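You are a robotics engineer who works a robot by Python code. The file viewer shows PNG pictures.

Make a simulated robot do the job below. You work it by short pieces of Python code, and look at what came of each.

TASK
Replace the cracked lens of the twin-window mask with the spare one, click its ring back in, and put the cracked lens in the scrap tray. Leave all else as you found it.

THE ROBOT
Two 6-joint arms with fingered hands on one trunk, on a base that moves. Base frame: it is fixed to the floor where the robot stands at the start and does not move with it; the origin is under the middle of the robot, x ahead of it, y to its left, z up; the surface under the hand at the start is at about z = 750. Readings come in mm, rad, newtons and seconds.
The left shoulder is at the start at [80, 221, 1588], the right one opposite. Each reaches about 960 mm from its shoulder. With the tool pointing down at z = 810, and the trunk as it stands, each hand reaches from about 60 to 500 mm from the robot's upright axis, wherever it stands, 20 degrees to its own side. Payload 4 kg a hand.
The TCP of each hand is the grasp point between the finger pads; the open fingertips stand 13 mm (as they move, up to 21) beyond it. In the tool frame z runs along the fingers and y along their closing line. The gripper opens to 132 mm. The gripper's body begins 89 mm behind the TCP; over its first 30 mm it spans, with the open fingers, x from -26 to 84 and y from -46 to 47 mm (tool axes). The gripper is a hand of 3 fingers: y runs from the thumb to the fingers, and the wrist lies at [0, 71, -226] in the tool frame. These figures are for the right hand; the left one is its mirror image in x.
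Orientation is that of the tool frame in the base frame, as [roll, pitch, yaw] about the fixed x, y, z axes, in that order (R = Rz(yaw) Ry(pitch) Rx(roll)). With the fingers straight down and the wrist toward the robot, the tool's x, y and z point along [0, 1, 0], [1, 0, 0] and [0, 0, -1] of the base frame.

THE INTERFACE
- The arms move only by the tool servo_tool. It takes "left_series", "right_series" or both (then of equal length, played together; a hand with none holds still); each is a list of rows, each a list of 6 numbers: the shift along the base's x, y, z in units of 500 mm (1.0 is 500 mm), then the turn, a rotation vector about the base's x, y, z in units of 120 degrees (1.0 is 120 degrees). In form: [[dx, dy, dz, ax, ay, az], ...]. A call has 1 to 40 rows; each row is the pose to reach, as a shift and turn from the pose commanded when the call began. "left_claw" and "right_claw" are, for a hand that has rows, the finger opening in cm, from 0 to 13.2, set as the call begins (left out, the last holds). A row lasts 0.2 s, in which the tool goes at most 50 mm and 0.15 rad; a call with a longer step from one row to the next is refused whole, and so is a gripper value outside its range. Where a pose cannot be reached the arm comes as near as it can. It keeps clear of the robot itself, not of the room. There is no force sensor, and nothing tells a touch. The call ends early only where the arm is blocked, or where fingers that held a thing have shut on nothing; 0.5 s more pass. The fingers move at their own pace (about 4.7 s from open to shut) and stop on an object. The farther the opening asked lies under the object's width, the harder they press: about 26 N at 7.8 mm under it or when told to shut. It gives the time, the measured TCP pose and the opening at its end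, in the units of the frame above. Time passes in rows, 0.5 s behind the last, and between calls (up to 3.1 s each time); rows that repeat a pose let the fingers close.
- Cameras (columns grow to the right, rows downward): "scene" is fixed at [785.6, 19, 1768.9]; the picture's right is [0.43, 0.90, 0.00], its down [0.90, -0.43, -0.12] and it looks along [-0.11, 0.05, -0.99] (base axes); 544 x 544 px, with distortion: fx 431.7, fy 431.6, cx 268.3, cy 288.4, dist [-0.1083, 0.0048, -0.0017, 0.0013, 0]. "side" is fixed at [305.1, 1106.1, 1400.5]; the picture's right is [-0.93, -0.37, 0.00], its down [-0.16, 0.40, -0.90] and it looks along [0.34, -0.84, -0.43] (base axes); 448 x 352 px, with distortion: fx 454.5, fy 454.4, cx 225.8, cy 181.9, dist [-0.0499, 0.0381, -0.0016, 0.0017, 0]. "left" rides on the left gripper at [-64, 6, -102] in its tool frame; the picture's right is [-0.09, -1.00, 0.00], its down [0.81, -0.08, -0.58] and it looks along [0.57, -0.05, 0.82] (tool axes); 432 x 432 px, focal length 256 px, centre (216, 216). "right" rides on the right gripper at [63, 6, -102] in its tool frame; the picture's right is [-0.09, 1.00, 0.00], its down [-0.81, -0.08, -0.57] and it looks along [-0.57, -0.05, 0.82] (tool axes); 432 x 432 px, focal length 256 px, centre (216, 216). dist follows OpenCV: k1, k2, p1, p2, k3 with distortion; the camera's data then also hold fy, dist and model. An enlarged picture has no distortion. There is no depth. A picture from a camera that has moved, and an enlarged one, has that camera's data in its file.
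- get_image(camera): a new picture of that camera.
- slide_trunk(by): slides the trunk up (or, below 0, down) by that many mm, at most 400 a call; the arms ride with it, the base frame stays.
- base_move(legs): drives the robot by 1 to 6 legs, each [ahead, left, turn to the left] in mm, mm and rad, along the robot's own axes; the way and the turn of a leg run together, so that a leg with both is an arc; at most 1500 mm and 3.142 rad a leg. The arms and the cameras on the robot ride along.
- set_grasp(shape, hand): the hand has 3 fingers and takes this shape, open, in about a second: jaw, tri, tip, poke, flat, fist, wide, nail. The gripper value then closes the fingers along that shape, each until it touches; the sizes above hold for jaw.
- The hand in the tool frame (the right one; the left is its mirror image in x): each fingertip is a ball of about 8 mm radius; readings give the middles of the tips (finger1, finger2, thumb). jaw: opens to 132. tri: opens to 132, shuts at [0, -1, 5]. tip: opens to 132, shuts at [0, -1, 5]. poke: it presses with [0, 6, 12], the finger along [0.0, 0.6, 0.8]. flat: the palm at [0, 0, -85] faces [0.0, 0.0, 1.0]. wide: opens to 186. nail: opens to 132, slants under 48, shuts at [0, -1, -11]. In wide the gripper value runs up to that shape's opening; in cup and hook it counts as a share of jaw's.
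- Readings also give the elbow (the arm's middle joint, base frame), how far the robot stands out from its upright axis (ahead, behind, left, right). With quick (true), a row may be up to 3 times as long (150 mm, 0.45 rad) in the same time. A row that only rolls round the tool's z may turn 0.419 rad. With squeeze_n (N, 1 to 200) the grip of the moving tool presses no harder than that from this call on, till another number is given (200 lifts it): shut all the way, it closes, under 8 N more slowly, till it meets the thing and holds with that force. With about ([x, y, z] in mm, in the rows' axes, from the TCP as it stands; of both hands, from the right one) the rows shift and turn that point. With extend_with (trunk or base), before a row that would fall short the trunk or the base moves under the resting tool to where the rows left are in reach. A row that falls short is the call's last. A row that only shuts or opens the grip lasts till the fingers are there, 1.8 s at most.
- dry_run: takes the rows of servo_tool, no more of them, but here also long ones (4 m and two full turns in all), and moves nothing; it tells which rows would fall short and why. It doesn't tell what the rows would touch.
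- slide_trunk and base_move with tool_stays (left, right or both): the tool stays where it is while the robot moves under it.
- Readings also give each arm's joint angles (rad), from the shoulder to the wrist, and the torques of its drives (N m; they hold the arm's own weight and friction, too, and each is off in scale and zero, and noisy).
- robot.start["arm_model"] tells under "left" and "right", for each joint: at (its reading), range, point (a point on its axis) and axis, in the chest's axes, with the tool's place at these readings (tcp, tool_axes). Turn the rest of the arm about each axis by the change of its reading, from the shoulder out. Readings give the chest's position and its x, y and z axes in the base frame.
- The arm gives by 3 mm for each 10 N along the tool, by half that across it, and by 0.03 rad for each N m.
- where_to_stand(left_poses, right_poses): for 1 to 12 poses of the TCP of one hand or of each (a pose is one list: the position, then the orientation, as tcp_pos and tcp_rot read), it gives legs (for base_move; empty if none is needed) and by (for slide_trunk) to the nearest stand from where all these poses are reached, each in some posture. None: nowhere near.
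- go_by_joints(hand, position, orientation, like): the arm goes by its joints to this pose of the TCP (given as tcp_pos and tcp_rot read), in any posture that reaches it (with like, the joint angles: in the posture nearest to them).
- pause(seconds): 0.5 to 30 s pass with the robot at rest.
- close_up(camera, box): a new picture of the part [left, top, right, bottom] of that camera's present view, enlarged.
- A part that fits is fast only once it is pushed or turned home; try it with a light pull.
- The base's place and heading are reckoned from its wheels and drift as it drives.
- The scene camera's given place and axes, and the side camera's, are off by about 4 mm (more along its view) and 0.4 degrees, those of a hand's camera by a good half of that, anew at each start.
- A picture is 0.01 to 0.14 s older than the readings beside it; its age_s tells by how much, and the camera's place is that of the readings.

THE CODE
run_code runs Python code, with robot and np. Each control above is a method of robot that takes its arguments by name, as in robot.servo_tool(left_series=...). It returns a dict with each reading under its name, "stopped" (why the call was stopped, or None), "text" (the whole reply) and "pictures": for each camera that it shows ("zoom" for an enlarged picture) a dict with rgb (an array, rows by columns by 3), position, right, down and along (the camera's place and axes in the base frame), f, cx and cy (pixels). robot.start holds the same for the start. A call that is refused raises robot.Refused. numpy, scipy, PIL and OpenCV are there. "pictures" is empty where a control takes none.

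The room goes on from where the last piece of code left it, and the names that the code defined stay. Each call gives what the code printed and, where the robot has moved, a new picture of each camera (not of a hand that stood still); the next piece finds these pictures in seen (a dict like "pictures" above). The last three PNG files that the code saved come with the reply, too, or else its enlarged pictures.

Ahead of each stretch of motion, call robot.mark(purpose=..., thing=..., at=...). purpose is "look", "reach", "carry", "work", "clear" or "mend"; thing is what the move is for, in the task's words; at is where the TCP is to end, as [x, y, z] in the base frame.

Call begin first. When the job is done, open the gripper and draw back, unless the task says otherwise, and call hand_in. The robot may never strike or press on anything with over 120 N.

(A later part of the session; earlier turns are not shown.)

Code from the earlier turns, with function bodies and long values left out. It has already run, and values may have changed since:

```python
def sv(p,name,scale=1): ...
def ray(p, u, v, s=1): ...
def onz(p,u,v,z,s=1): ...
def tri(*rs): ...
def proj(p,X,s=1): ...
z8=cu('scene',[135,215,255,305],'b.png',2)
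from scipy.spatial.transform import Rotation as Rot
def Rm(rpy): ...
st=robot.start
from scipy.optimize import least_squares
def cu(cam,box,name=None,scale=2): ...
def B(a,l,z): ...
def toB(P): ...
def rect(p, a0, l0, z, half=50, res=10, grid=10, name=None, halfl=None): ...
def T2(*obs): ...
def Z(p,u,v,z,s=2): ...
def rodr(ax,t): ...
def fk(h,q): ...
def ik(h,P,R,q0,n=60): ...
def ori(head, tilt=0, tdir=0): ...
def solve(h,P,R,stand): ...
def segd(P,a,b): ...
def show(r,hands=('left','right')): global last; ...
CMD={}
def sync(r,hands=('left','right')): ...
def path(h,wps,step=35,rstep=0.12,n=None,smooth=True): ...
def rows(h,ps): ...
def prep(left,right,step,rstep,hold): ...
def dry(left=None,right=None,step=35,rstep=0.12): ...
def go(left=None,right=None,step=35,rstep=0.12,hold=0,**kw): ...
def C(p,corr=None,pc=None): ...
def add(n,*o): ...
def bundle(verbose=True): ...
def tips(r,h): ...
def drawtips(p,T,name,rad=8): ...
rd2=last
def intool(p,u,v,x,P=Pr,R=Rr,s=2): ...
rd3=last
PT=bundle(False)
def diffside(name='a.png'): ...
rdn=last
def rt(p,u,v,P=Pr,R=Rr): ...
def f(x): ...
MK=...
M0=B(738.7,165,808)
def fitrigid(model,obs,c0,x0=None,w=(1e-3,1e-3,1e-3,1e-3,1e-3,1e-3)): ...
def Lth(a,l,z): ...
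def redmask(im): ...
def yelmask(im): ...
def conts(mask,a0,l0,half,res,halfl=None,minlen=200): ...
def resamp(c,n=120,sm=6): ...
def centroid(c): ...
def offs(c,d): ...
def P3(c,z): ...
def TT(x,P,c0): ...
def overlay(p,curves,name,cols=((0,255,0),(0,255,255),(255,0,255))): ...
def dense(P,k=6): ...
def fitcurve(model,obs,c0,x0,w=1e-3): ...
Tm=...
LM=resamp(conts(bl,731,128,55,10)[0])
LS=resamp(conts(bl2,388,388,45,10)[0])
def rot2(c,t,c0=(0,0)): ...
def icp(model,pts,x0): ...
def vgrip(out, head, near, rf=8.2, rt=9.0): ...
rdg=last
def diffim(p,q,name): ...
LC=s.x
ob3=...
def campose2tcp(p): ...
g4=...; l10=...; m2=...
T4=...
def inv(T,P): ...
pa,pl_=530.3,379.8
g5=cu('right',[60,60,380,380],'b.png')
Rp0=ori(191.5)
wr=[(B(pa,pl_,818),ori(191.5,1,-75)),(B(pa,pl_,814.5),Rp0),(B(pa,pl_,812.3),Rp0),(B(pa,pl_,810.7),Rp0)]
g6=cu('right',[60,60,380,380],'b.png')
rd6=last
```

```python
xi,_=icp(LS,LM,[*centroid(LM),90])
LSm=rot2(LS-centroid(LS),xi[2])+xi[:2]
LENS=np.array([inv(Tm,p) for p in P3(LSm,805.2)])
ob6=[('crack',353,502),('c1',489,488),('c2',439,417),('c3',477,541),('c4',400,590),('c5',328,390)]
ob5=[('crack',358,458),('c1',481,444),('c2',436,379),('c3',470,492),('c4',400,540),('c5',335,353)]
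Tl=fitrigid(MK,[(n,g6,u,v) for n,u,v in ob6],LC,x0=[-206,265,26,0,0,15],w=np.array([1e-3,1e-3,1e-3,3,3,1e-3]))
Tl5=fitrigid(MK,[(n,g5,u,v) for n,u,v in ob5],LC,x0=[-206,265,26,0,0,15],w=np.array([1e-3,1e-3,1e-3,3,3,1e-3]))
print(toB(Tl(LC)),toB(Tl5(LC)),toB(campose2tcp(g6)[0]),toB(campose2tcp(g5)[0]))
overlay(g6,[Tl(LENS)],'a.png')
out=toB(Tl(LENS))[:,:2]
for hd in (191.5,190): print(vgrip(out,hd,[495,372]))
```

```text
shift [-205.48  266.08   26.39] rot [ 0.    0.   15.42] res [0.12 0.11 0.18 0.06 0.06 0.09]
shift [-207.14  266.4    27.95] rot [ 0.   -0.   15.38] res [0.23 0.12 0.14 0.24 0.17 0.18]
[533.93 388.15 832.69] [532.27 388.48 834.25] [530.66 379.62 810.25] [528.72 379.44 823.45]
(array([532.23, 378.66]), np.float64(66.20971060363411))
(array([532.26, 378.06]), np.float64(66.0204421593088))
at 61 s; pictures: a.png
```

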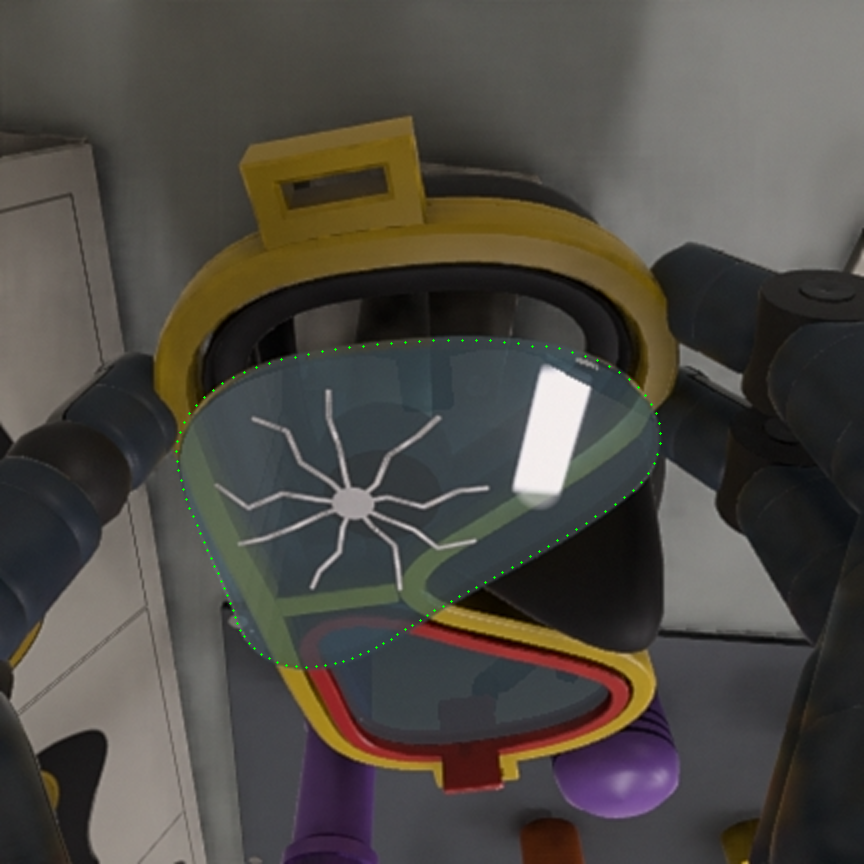

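```python
cps=[];cms=[]
for q in (st,rd2,rd3,rdn,rdg,rd6):
    if 'right' in q['pictures']:
        p=q['pictures']['right'];R_=Rm(q['right_tcp_rot']);cps.append(R_.T@(p['position']-np.array(q['right_tcp_pos'])));cms.append(R_.T@np.c_[p['right'],p['down'],p['along']])
print(np.array(cps));CP=np.mean(cps,0);CM=Rot.from_matrix(np.array(cms)).mean().as_matrix();print(CP)
def atcmd(p,pose=None):
    P,R=pose or CMD['right'];q=dict(p);q['position']=P+R@CP;q['right'],q['down'],q['along']=(R@CM).T;q.pop('pid',None);return q
robot.mark(purpose='clear',thing='twin-window mask',at=B(pa,pl_,812).tolist())
r=go(right=[(B(pa,pl_,811.8),None)],hold=1,right_claw=9.3)
g7=atcmd(cu('right',[60,60,380,380]));diffim(g6,g7,'a.png')
robot.mark(purpose='reach',thing='cracked lens',at=B(531.8,378.9,837.3).tolist())
r=go(right=[(B(531,379.3,828),None),(B(531.8,378.9,837.3),None)],step=17)
g8=atcmd(cu('right',[60,60,380,380],'b.png'))
```

```text
[[  62.89    6.62 -102.7 ]]
[  62.89    6.62 -102.7 ]
stopped: None t 62.1 base [212.8, 89.6, -0.182] chest [214.5, 89.0, 1501.8]
right B [530.14 379.7  812.6 ] head -168.4 z [-0.003, 0.005, -1.0] w 91.6 jaw [[12.7, 54.3, 4.8], [-12.5, 53.4, 4.9], [0.4, -55.6, 5.1]]
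   q [-0.948, 0.187, 0.0, 1.192, -0.656, -1.033, -1.937] tq [0.69, 12.15, 0.49, 6.95, -0.63, 0.02, -0.07]
   err right [-0.16 -0.1   0.8 ] [0.26 0.15 0.07]
stopped: None t 63.0 base [212.8, 89.6, -0.182] chest [214.6, 89.1, 1501.8]
right B [532.61 378.45 836.  ] head -168.4 z [-0.002, 0.005, -1.0] w 91.5 jaw [[12.7, 54.3, 4.8], [-12.5, 53.4, 4.9], [0.4, -55.6, 5.1]]
   q [-0.942, 0.168, 0.0, 1.292, -0.628, -1.093, -1.995] tq [0.95, 11.31, 0.45, 7.13, -0.51, 0.01, -0.18]
   err right [ 0.81 -0.45 -1.3 ] [0.27 0.09 0.07]
at 63 s; pictures: scene, right, side, a.png, b.png
```

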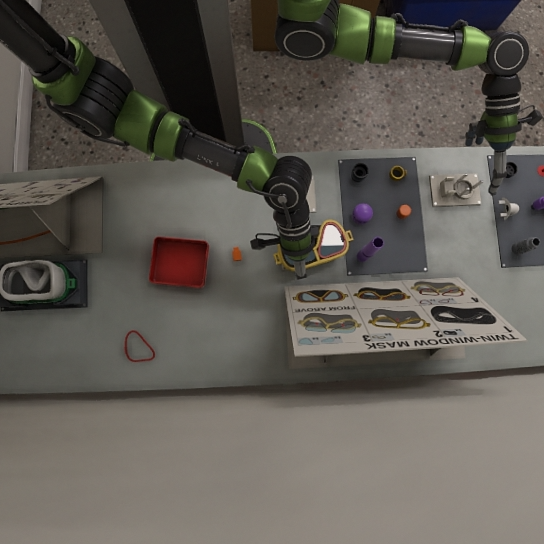

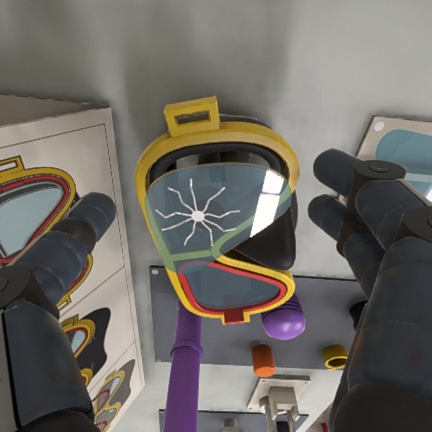

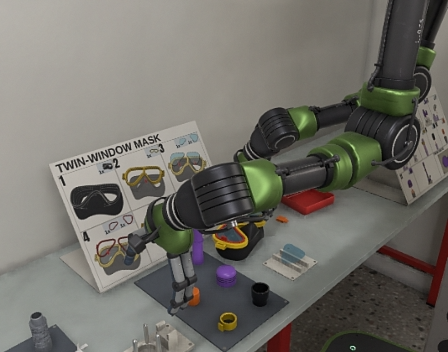

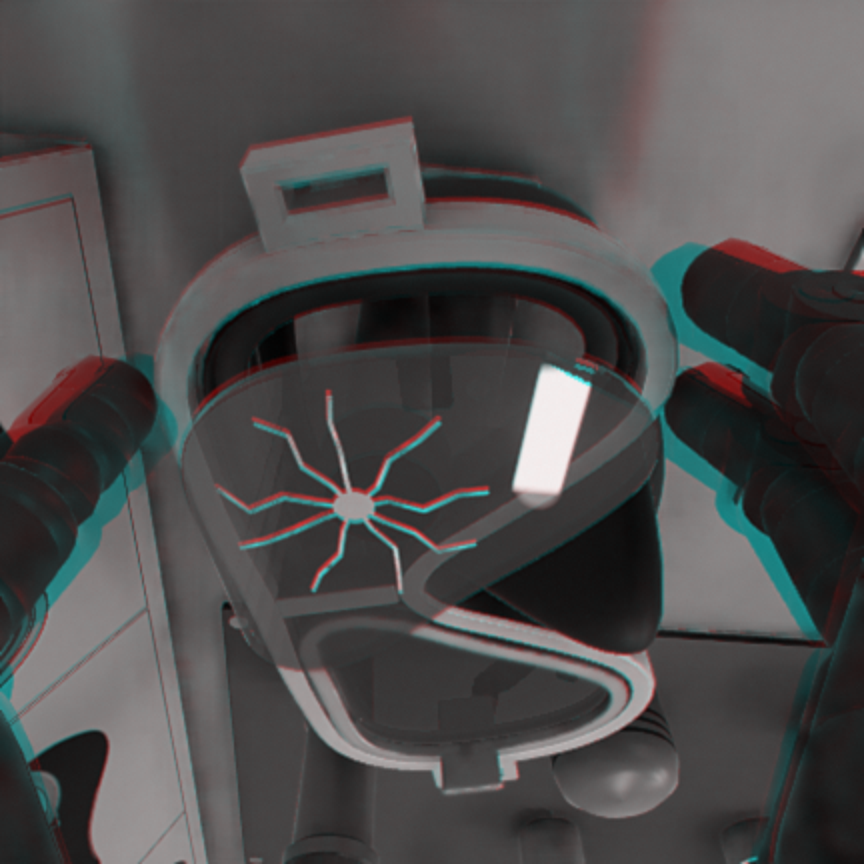

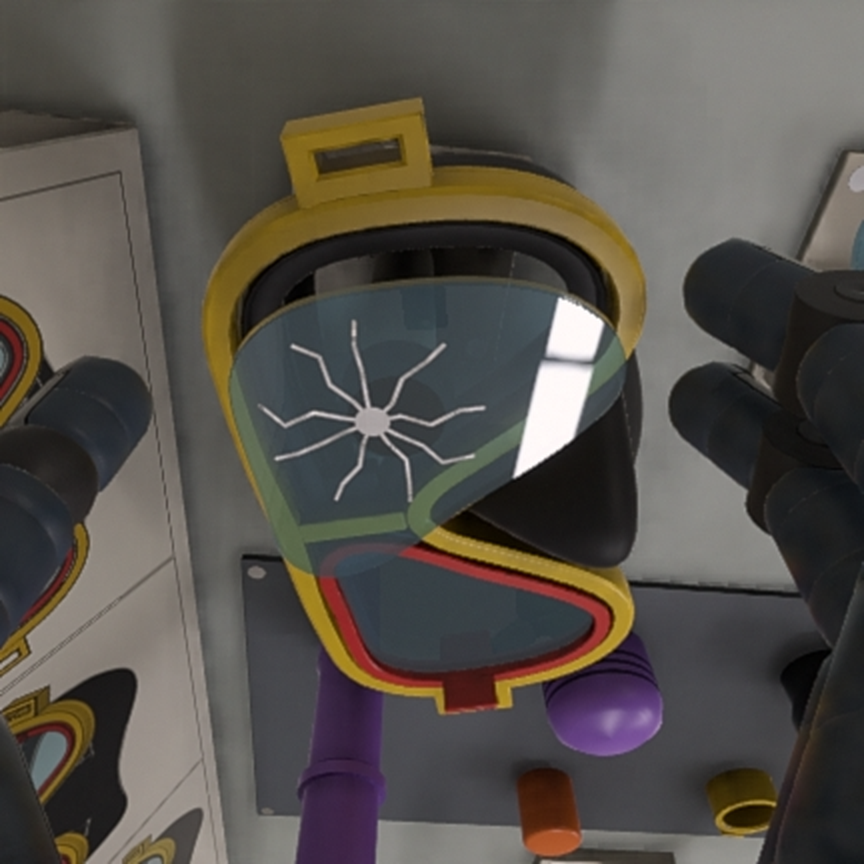

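```python
CP=np.array([62.8,6.2,-102.3])
g8=atcmd(g8)
ob8=[('crack',373,422),('c1',485,408),('c2',445,344),('c3',475,456),('c4',411,501),('c5',354,320)]
Tl=fitrigid(MK,[(n,g8,u,v) for n,u,v in ob8],LC,x0=[-206,265,26,0,0,15],w=np.array([1e-3,1e-3,1e-3,3,3,1e-3]))
print(toB(Tl(LC)));out=toB(Tl(LENS))[:,:2];print(vgrip(out,191.5,[495,372]))
Tmp=fitrigid(MK,[(n,g8,u,v) for n,u,v in [('bk3',424,101),('bk4',279,134),('br1',404,513),('tabg1',495,708),('tabg2',448,713),('bk1',512,706),('bk2',440,712)]],M0,x0=[-220,260,5,0,0,15])
print(toB(Tmp(LC)))
def ctips(r=None): 
    P,R=CMD['right'];return np.array((r or last)['right_fingertips'])@R.T+P
drawtips(g8,ctips(),'a.png')
```

```text
shift [-206.3   266.68   29.32] rot [ 0.    0.   15.34] res [0.31 0.17 0.13 0.06 0.08 0.18]
[533.11 388.76 835.62]
(array([531.39, 379.3 ]), np.float64(66.21970430204465))
shift [-217.28  262.95    7.12] rot [-4.19  0.77 15.16] res [0.55 0.39 0.24 0.56 0.7  0.3  0.18]
[533.33 386.7  816.43]
at 63 s; pictures: a.png
```

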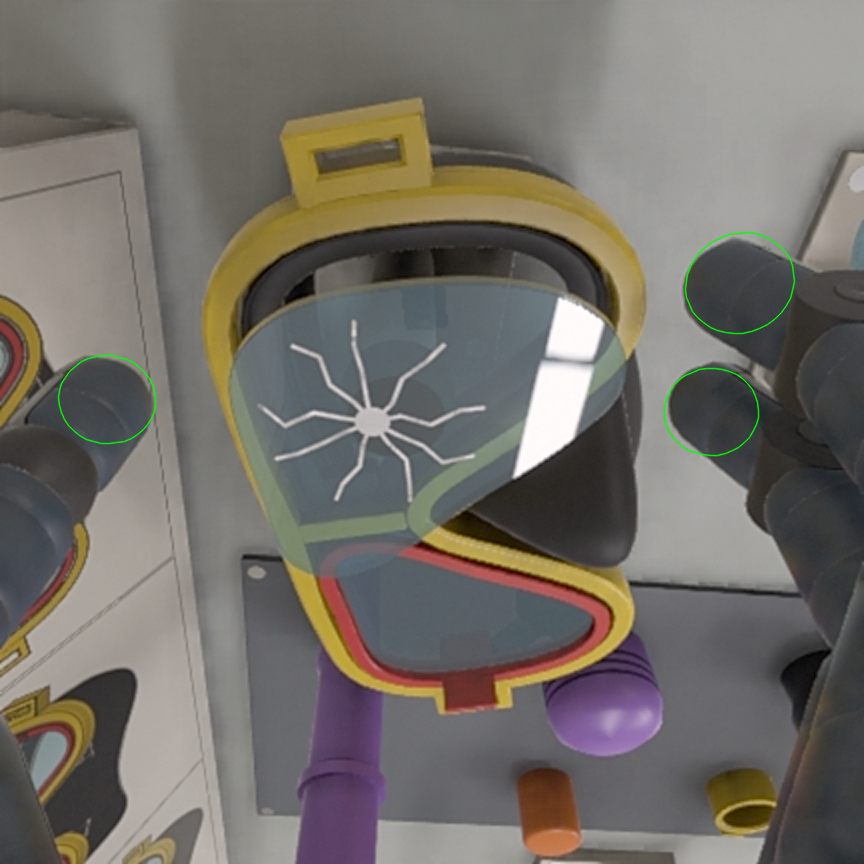

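```python
PLENS=B(531.6,379.1,837.6)
r=go(right=[(PLENS,None)],hold=4,right_claw=5.0,squeeze_n=8)
g9=atcmd(cu('right',[60,60,380,380],'b.png'));diffim(g8,g9,'a.png')
cu('left',[190,330,310,432],'c.png');
```

```text
stopped: None t 64.7 base [212.8, 89.6, -0.182] chest [214.6, 89.1, 1501.8]
right B [531.53 378.44 837.4 ] head -168.4 z [-0.003, 0.005, -1.0] w 61.0 jaw [[11.5, 38.4, 5.3], [-12.6, 40.0, 4.5], [0.7, -38.0, 3.8]]
   q [-0.944, 0.166, 0.0, 1.297, -0.627, -1.098, -1.997] tq [0.99, 12.1, 0.62, 6.93, -0.59, 0.1, -0.12]
   err right [-0.07 -0.66 -0.2 ] [0.26 0.15 0.07]
at 65 s; pictures: scene, right, side, b.png, a.png, c.png
```

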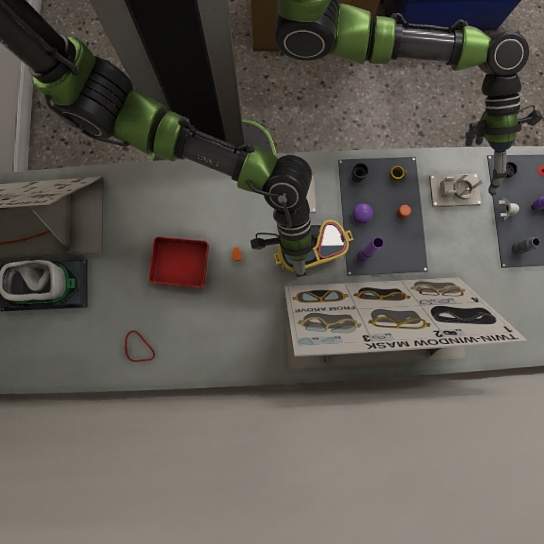

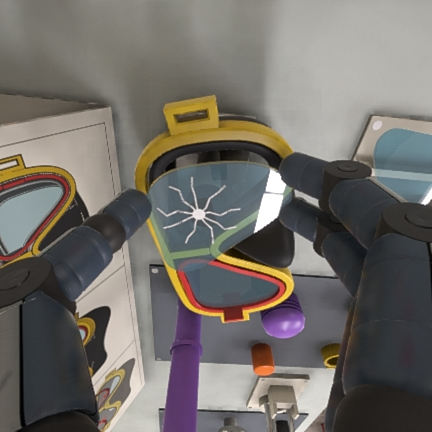

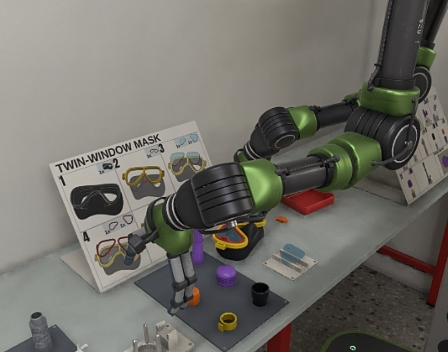

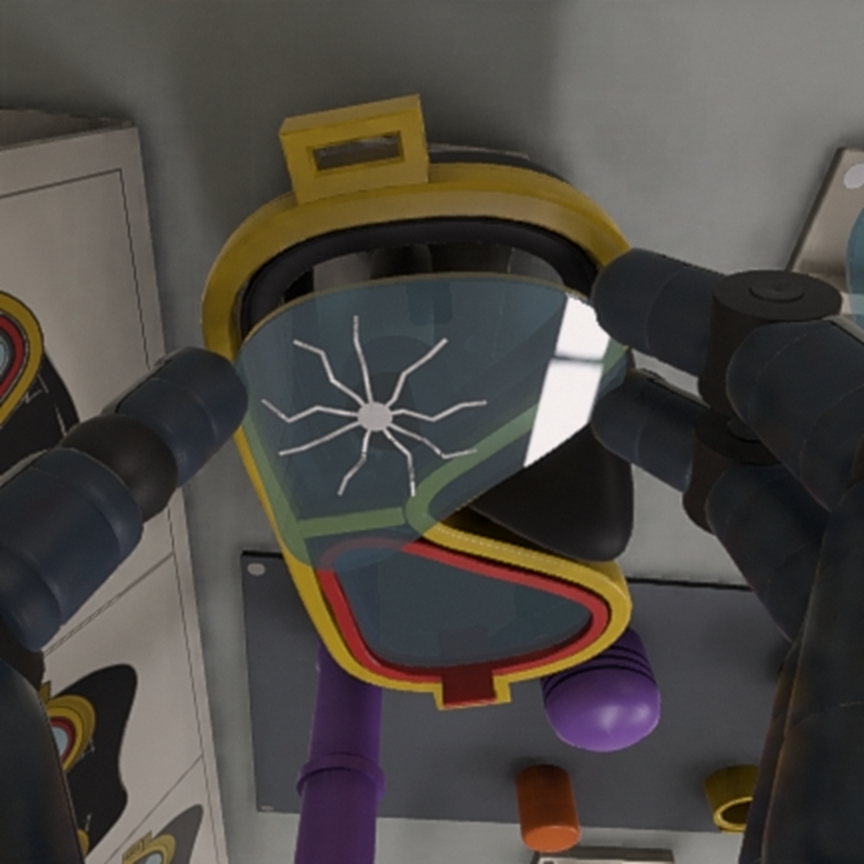

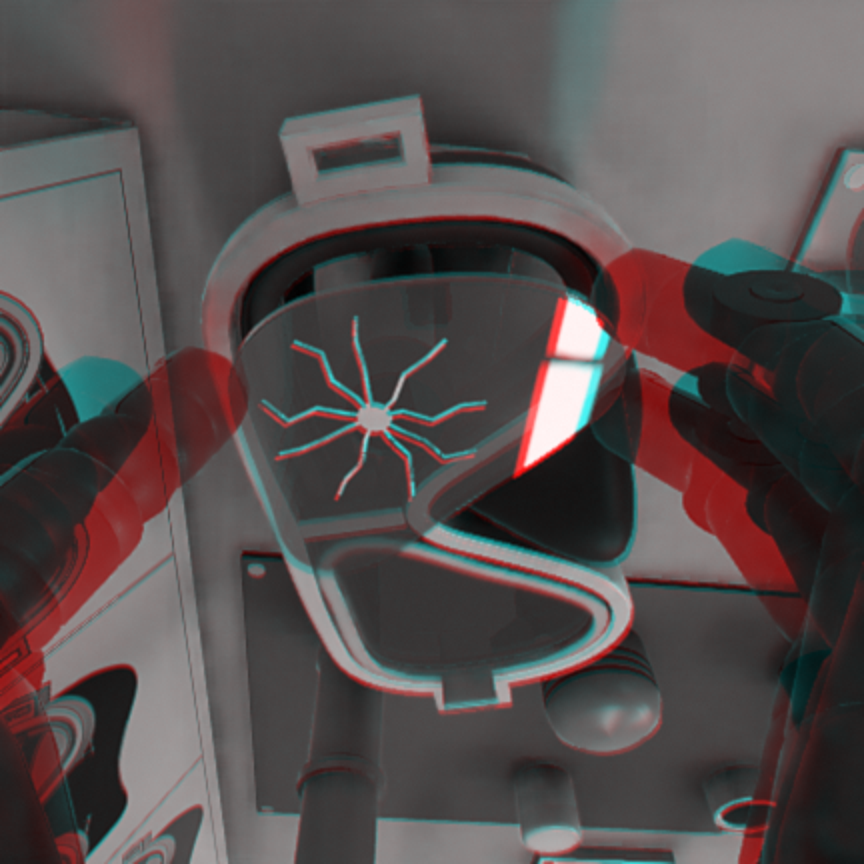

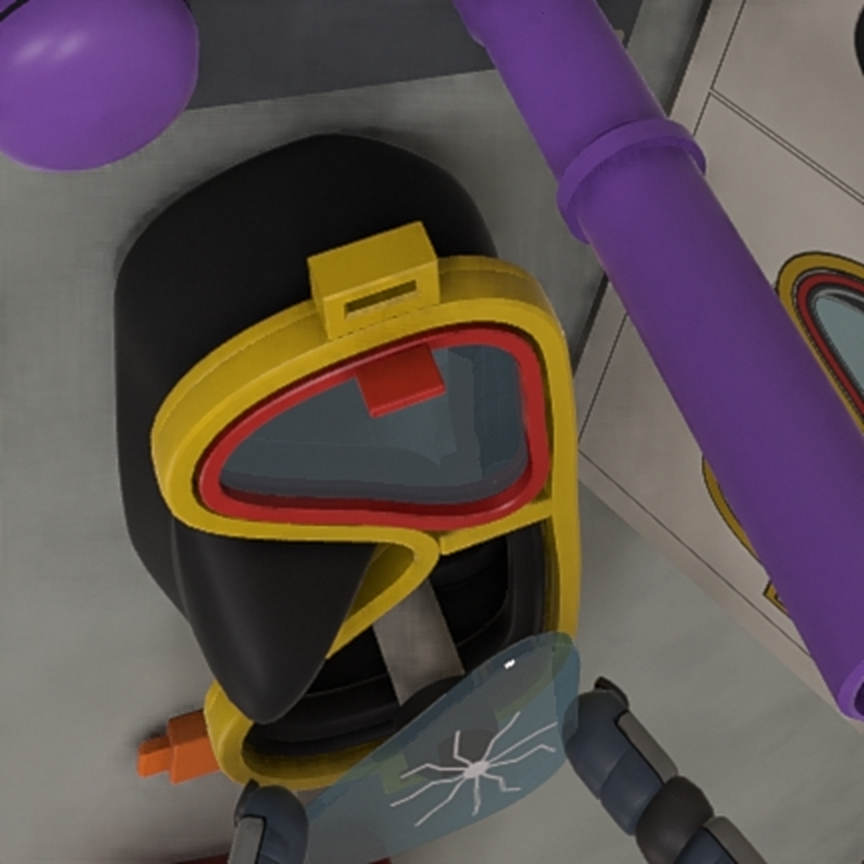

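```python
robot.mark(purpose='carry',thing='cracked lens',at=B(523,118,767).tolist())
r=go(right=[(PLENS+B(0,0,6),None),(PLENS+B(0,-6,24),None)],step=18)
g10=atcmd(cu('right',[60,60,380,380],'b.png'));diffim(g9,g10,'a.png')
wr=[(B(528,330,865),ori(178)),(B(523,135,825),ori(88)),(B(523,118,800),ori(82)),(B(523,118,776),None),(B(523,118,770),None),(B(523,118,767),None)]
t=dry(right=wr)
```

```text
stopped: None t 66.0 base [212.8, 89.6, -0.182] chest [214.6, 89.2, 1501.8]
right B [530.16 373.42 860.9 ] head -168.4 z [-0.002, 0.005, -1.0] w 61.0 jaw [[11.5, 38.4, 5.3], [-12.6, 40.0, 4.5], [0.7, -38.0, 3.8]]
   q [-0.941, 0.14, 0.0, 1.401, -0.604, -1.159, -2.051] tq [0.73, 10.94, 0.58, 7.42, -0.53, 0.02, -0.2]
   err right [-1.44  0.32 -0.7 ] [0.27 0.09 0.07]
every row is in reach
right fingertips at the last pose, as now bent (base frame): [[538.0, -53.0, 762.0], [559.0, -65.0, 762.0], [509.0, -126.0, 763.0]]
at 66 s; pictures: scene, right, side, b.png, a.png
```

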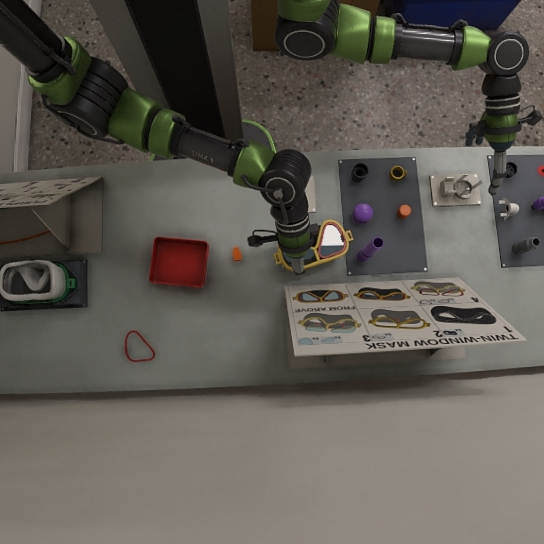

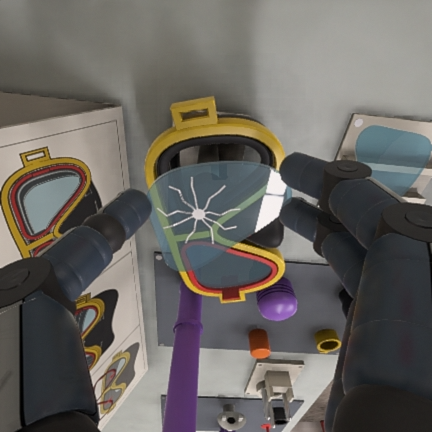

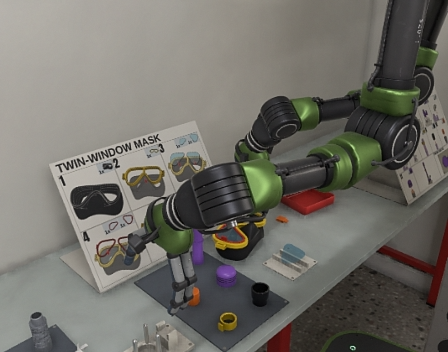

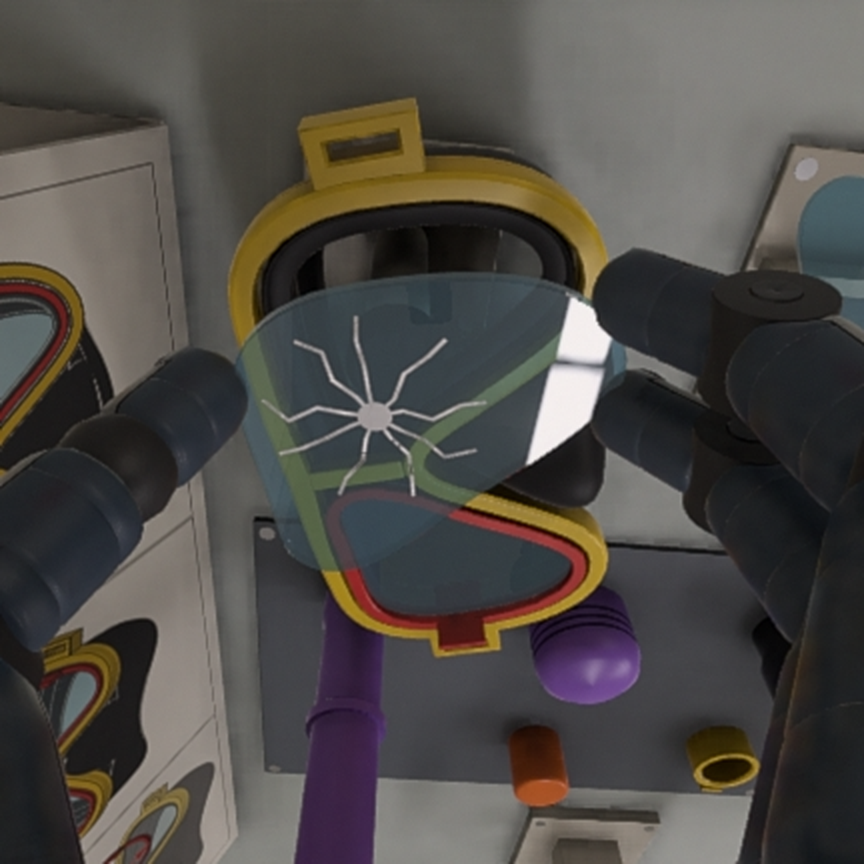

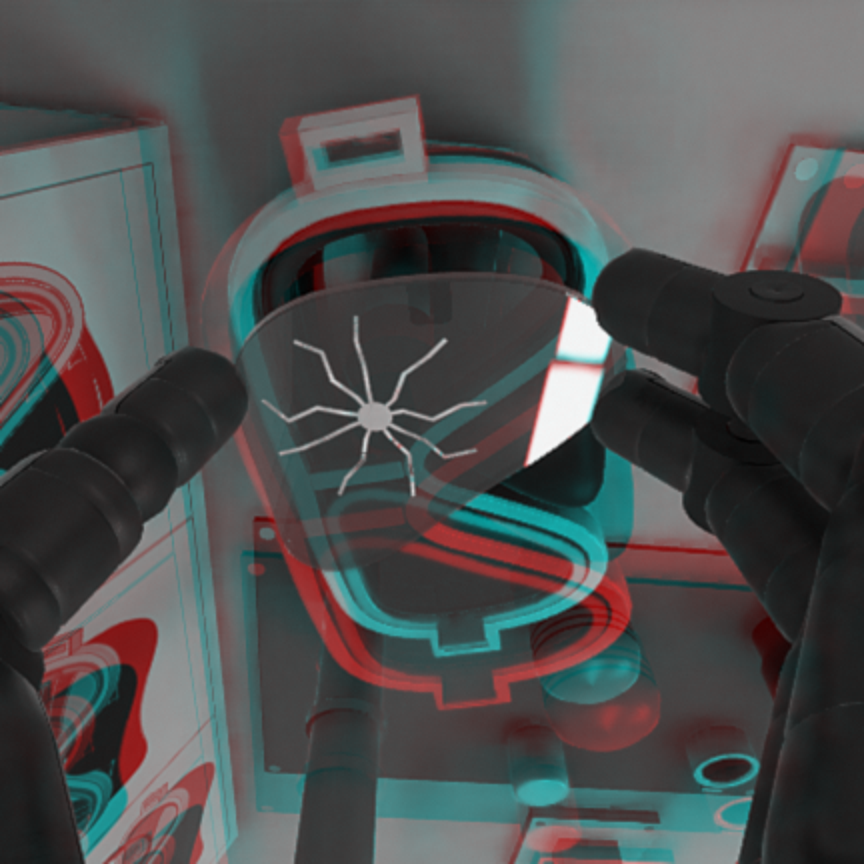

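```python
e=[Z(z8,*q,779) for q in [(420,357),(647,580),(380,758),(160,540)]];print(e)
tc=np.mean(e,0);print(tc)
ta,tl=tc[0]-3.2,tc[1]-2.5
wr=[(B(528,330,865),ori(180)),(B(ta,135,825),ori(116)),(B(ta,tl,800),ori(108)),(B(ta,tl,777),None),(B(ta,tl,770),None),(B(ta,tl,767),None)]
r=go(right=wr)
cu('right',[20,20,412,412],'b.png');cu('side',[270,170,345,225],'a.png');
```

```text
[array([478.9, 123.1, 779. ]), array([540.9, 180.3, 779. ]), array([583.9, 109.9, 779. ]), array([523.9,  54.3, 779. ])]
[531.9 116.9 779. ]
stopped: None t 69.7 base [212.8, 89.6, -0.182] chest [213.9, 88.6, 1502.1]
right B [527.96 114.62 769.1 ] head 108.3 z [-0.002, 0.003, -1.0] w 60.8 jaw [[11.5, 38.4, 5.3], [-12.6, 40.0, 4.5], [0.7, -38.0, 3.8]]
   q [-0.567, -0.127, 0.0, 1.417, -0.613, -1.63, -1.04] tq [1.19, 5.21, 0.84, 5.11, -0.45, -0.08, -0.03]
   err right [-0.74  0.22  2.1 ] [0.18 0.12 0.25]
at 70 s; pictures: scene, right, side, b.png, a.png
```

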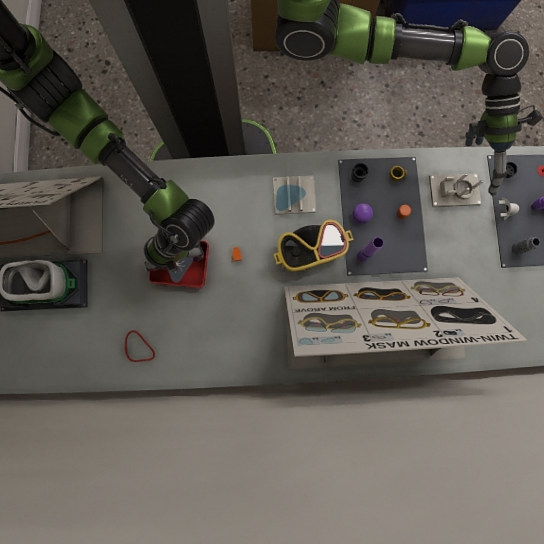

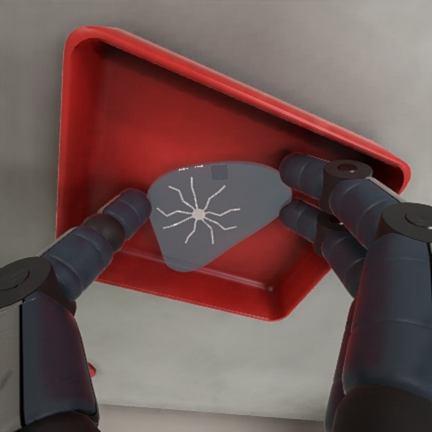

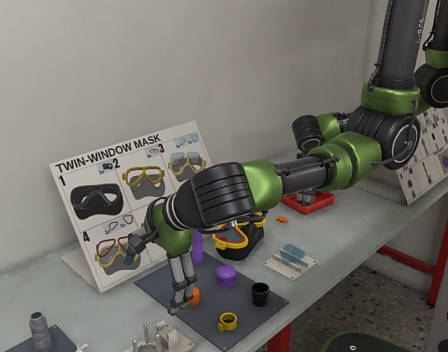

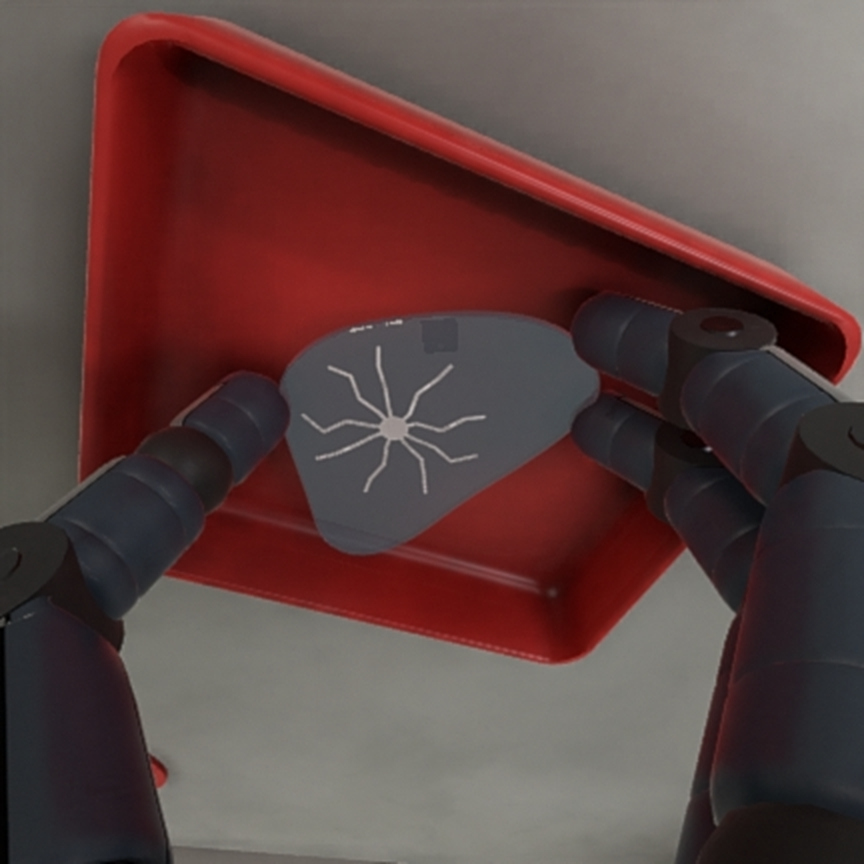

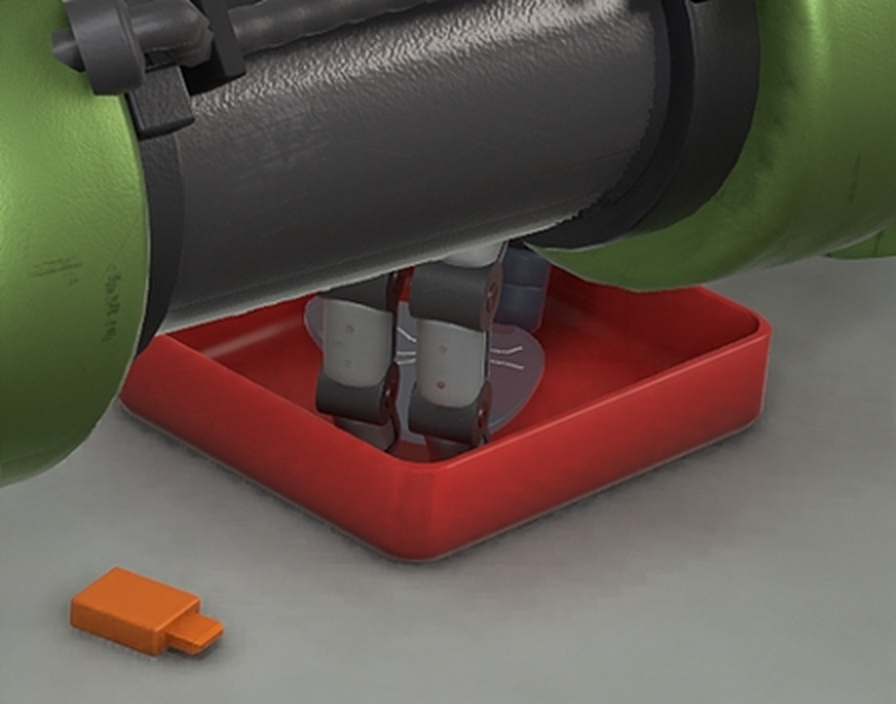

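```python
m3=cu('scene',[265,200,365,290],'c.png')
robot.mark(purpose='clear',thing='cracked lens',at=B(ta,tl,805).tolist())
r=go(right=[(B(ta,tl,768.5),None)],hold=2,right_claw=7.2)
pg,wg=vgrip(LS,84.3,[380,423]);print(pg,wg)
Rs=ori(84.3)
wr=[(B(ta,tl,808),None),(B(425,250,812),ori(95)),(B(pg[0],pg[1]-8,803),Rs),(B(*pg,792),Rs)]
t=dry(right=wr)
cu('right',[20,20,412,412],'b.png');
```

```text
stopped: None t 70.7 base [212.8, 89.6, -0.182] chest [214.1, 88.5, 1502.0]
right B [527.42 115.15 767.3 ] head 108.4 z [-0.002, 0.002, -1.0] w 70.7 jaw [[11.8, 44.5, 4.6], [-11.6, 44.2, 4.4], [0.1, -44.5, 3.9]]
   q [-0.567, -0.129, 0.0, 1.421, -0.613, -1.632, -1.042] tq [0.87, 5.15, 0.31, 6.01, -0.62, -0.36, -0.1]
   err right [-1.28  0.75 -1.2 ] [0.12 0.1  0.43]
[377.42 387.09] 66.27536904209865
right hand would fall short: row 7, 8, 9, 10 (row 7: joint 5 at its end (1 is at the shoulder); short by 21.0 mm and 0.035 rad; another posture of the arm reaches the last pose; with extend_with the robot looks for a place from which the rows are in reach)
right fingertips at the last pose, as now bent (base frame): [[508.0, 256.0, 787.0], [529.0, 245.0, 787.0], [477.0, 173.0, 788.0]]
at 71 s; pictures: scene, right, side, c.png, b.png
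```

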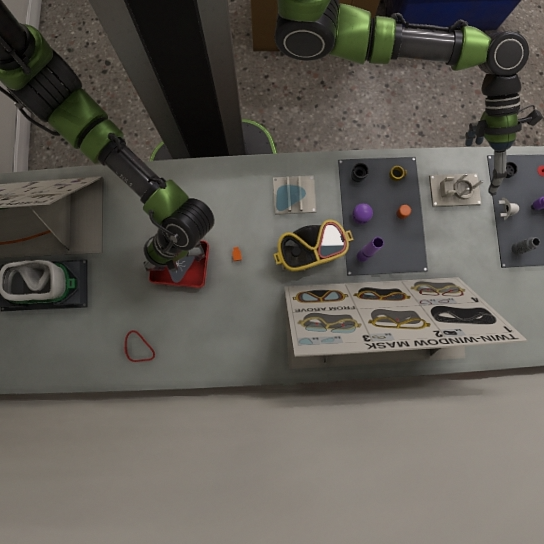

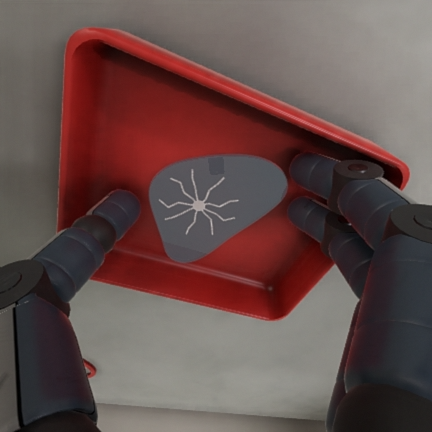

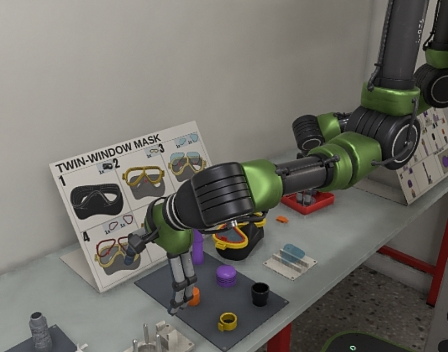

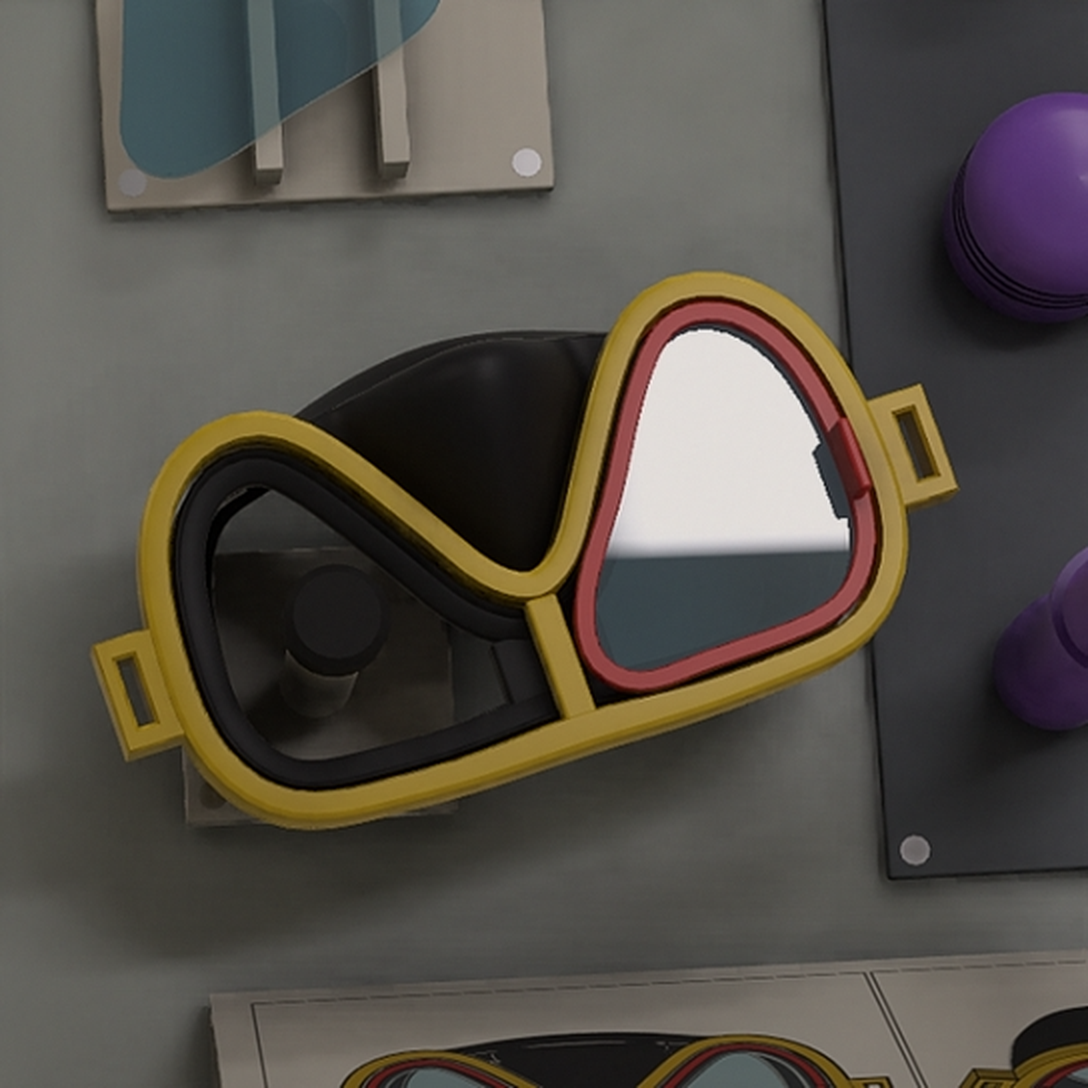

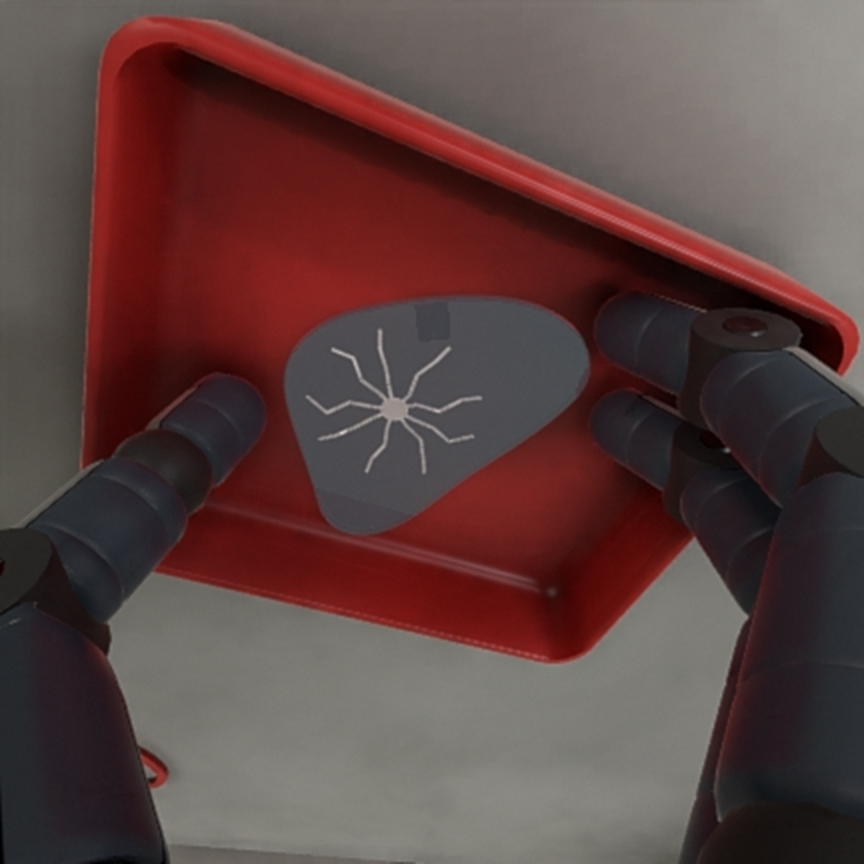

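```python
wr=[(B(ta,tl,810),None),(B(425,250,812),ori(100,14,-120)),(B(pg[0],pg[1]-10,802),ori(86,4,-110)),(B(*pg,791),Rs)]
t=dry(right=wr)
if t.startswith('every row'):
    robot.mark(purpose='reach',thing='spare lens',at=B(*pg,775.5).tolist())
    r=go(right=wr[:1],step=25)
    r=go(right=wr[1:],right_claw=8.2)
    k1=atcmd(cu('right',[60,60,380,380],'b.png'))
    overlay(k1,[P3(LS,769.2),np.array([PT[n] for n in('rs1','rs2','rs3','rs4')])],'a.png')
    cu('side',[255,215,325,285],'c.png');
```

```text
every row is in reach
right fingertips at the last pose, as now bent (base frame): [[508.0, 256.0, 786.0], [529.0, 245.0, 786.0], [477.0, 173.0, 787.0]]
stopped: None t 71.7 base [212.8, 89.6, -0.182] chest [213.9, 88.5, 1502.0]
right B [527.95 115.16 808.5 ] head 108.4 z [-0.002, 0.002, -1.0] w 71.0 jaw [[11.8, 44.5, 4.6], [-11.6, 44.2, 4.4], [-0.9, -45.8, 4.5]]
   q [-0.571, -0.166, 0.0, 1.58, -0.62, -1.731, -1.11] tq [0.88, 5.19, 0.46, 6.47, -0.58, -0.42, -0.17]
   err right [-0.75  0.76 -1.5 ] [0.12 0.1  0.43]
stopped: None t 74.7 base [212.8, 89.6, -0.182] chest [213.8, 91.2, 1502.4]
right B [377.14 386.8  790.1 ] head 84.2 z [0.003, 0.001, -1.0] w 80.4 jaw [[11.9, 49.0, 4.6], [-11.7, 49.1, 5.1], [0.3, -49.7, 3.2]]
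   q [-1.166, 0.456, 0.0, 0.726, -0.065, -1.871, -0.089] tq [1.39, 14.59, 0.53, 5.49, -0.3, -0.66, -0.15]
   err right [-0.28 -0.29 -0.9 ] [ 0.07 -0.18 -0.05]
at 75 s; pictures: scene, right, side, b.png, a.png, c.png
```

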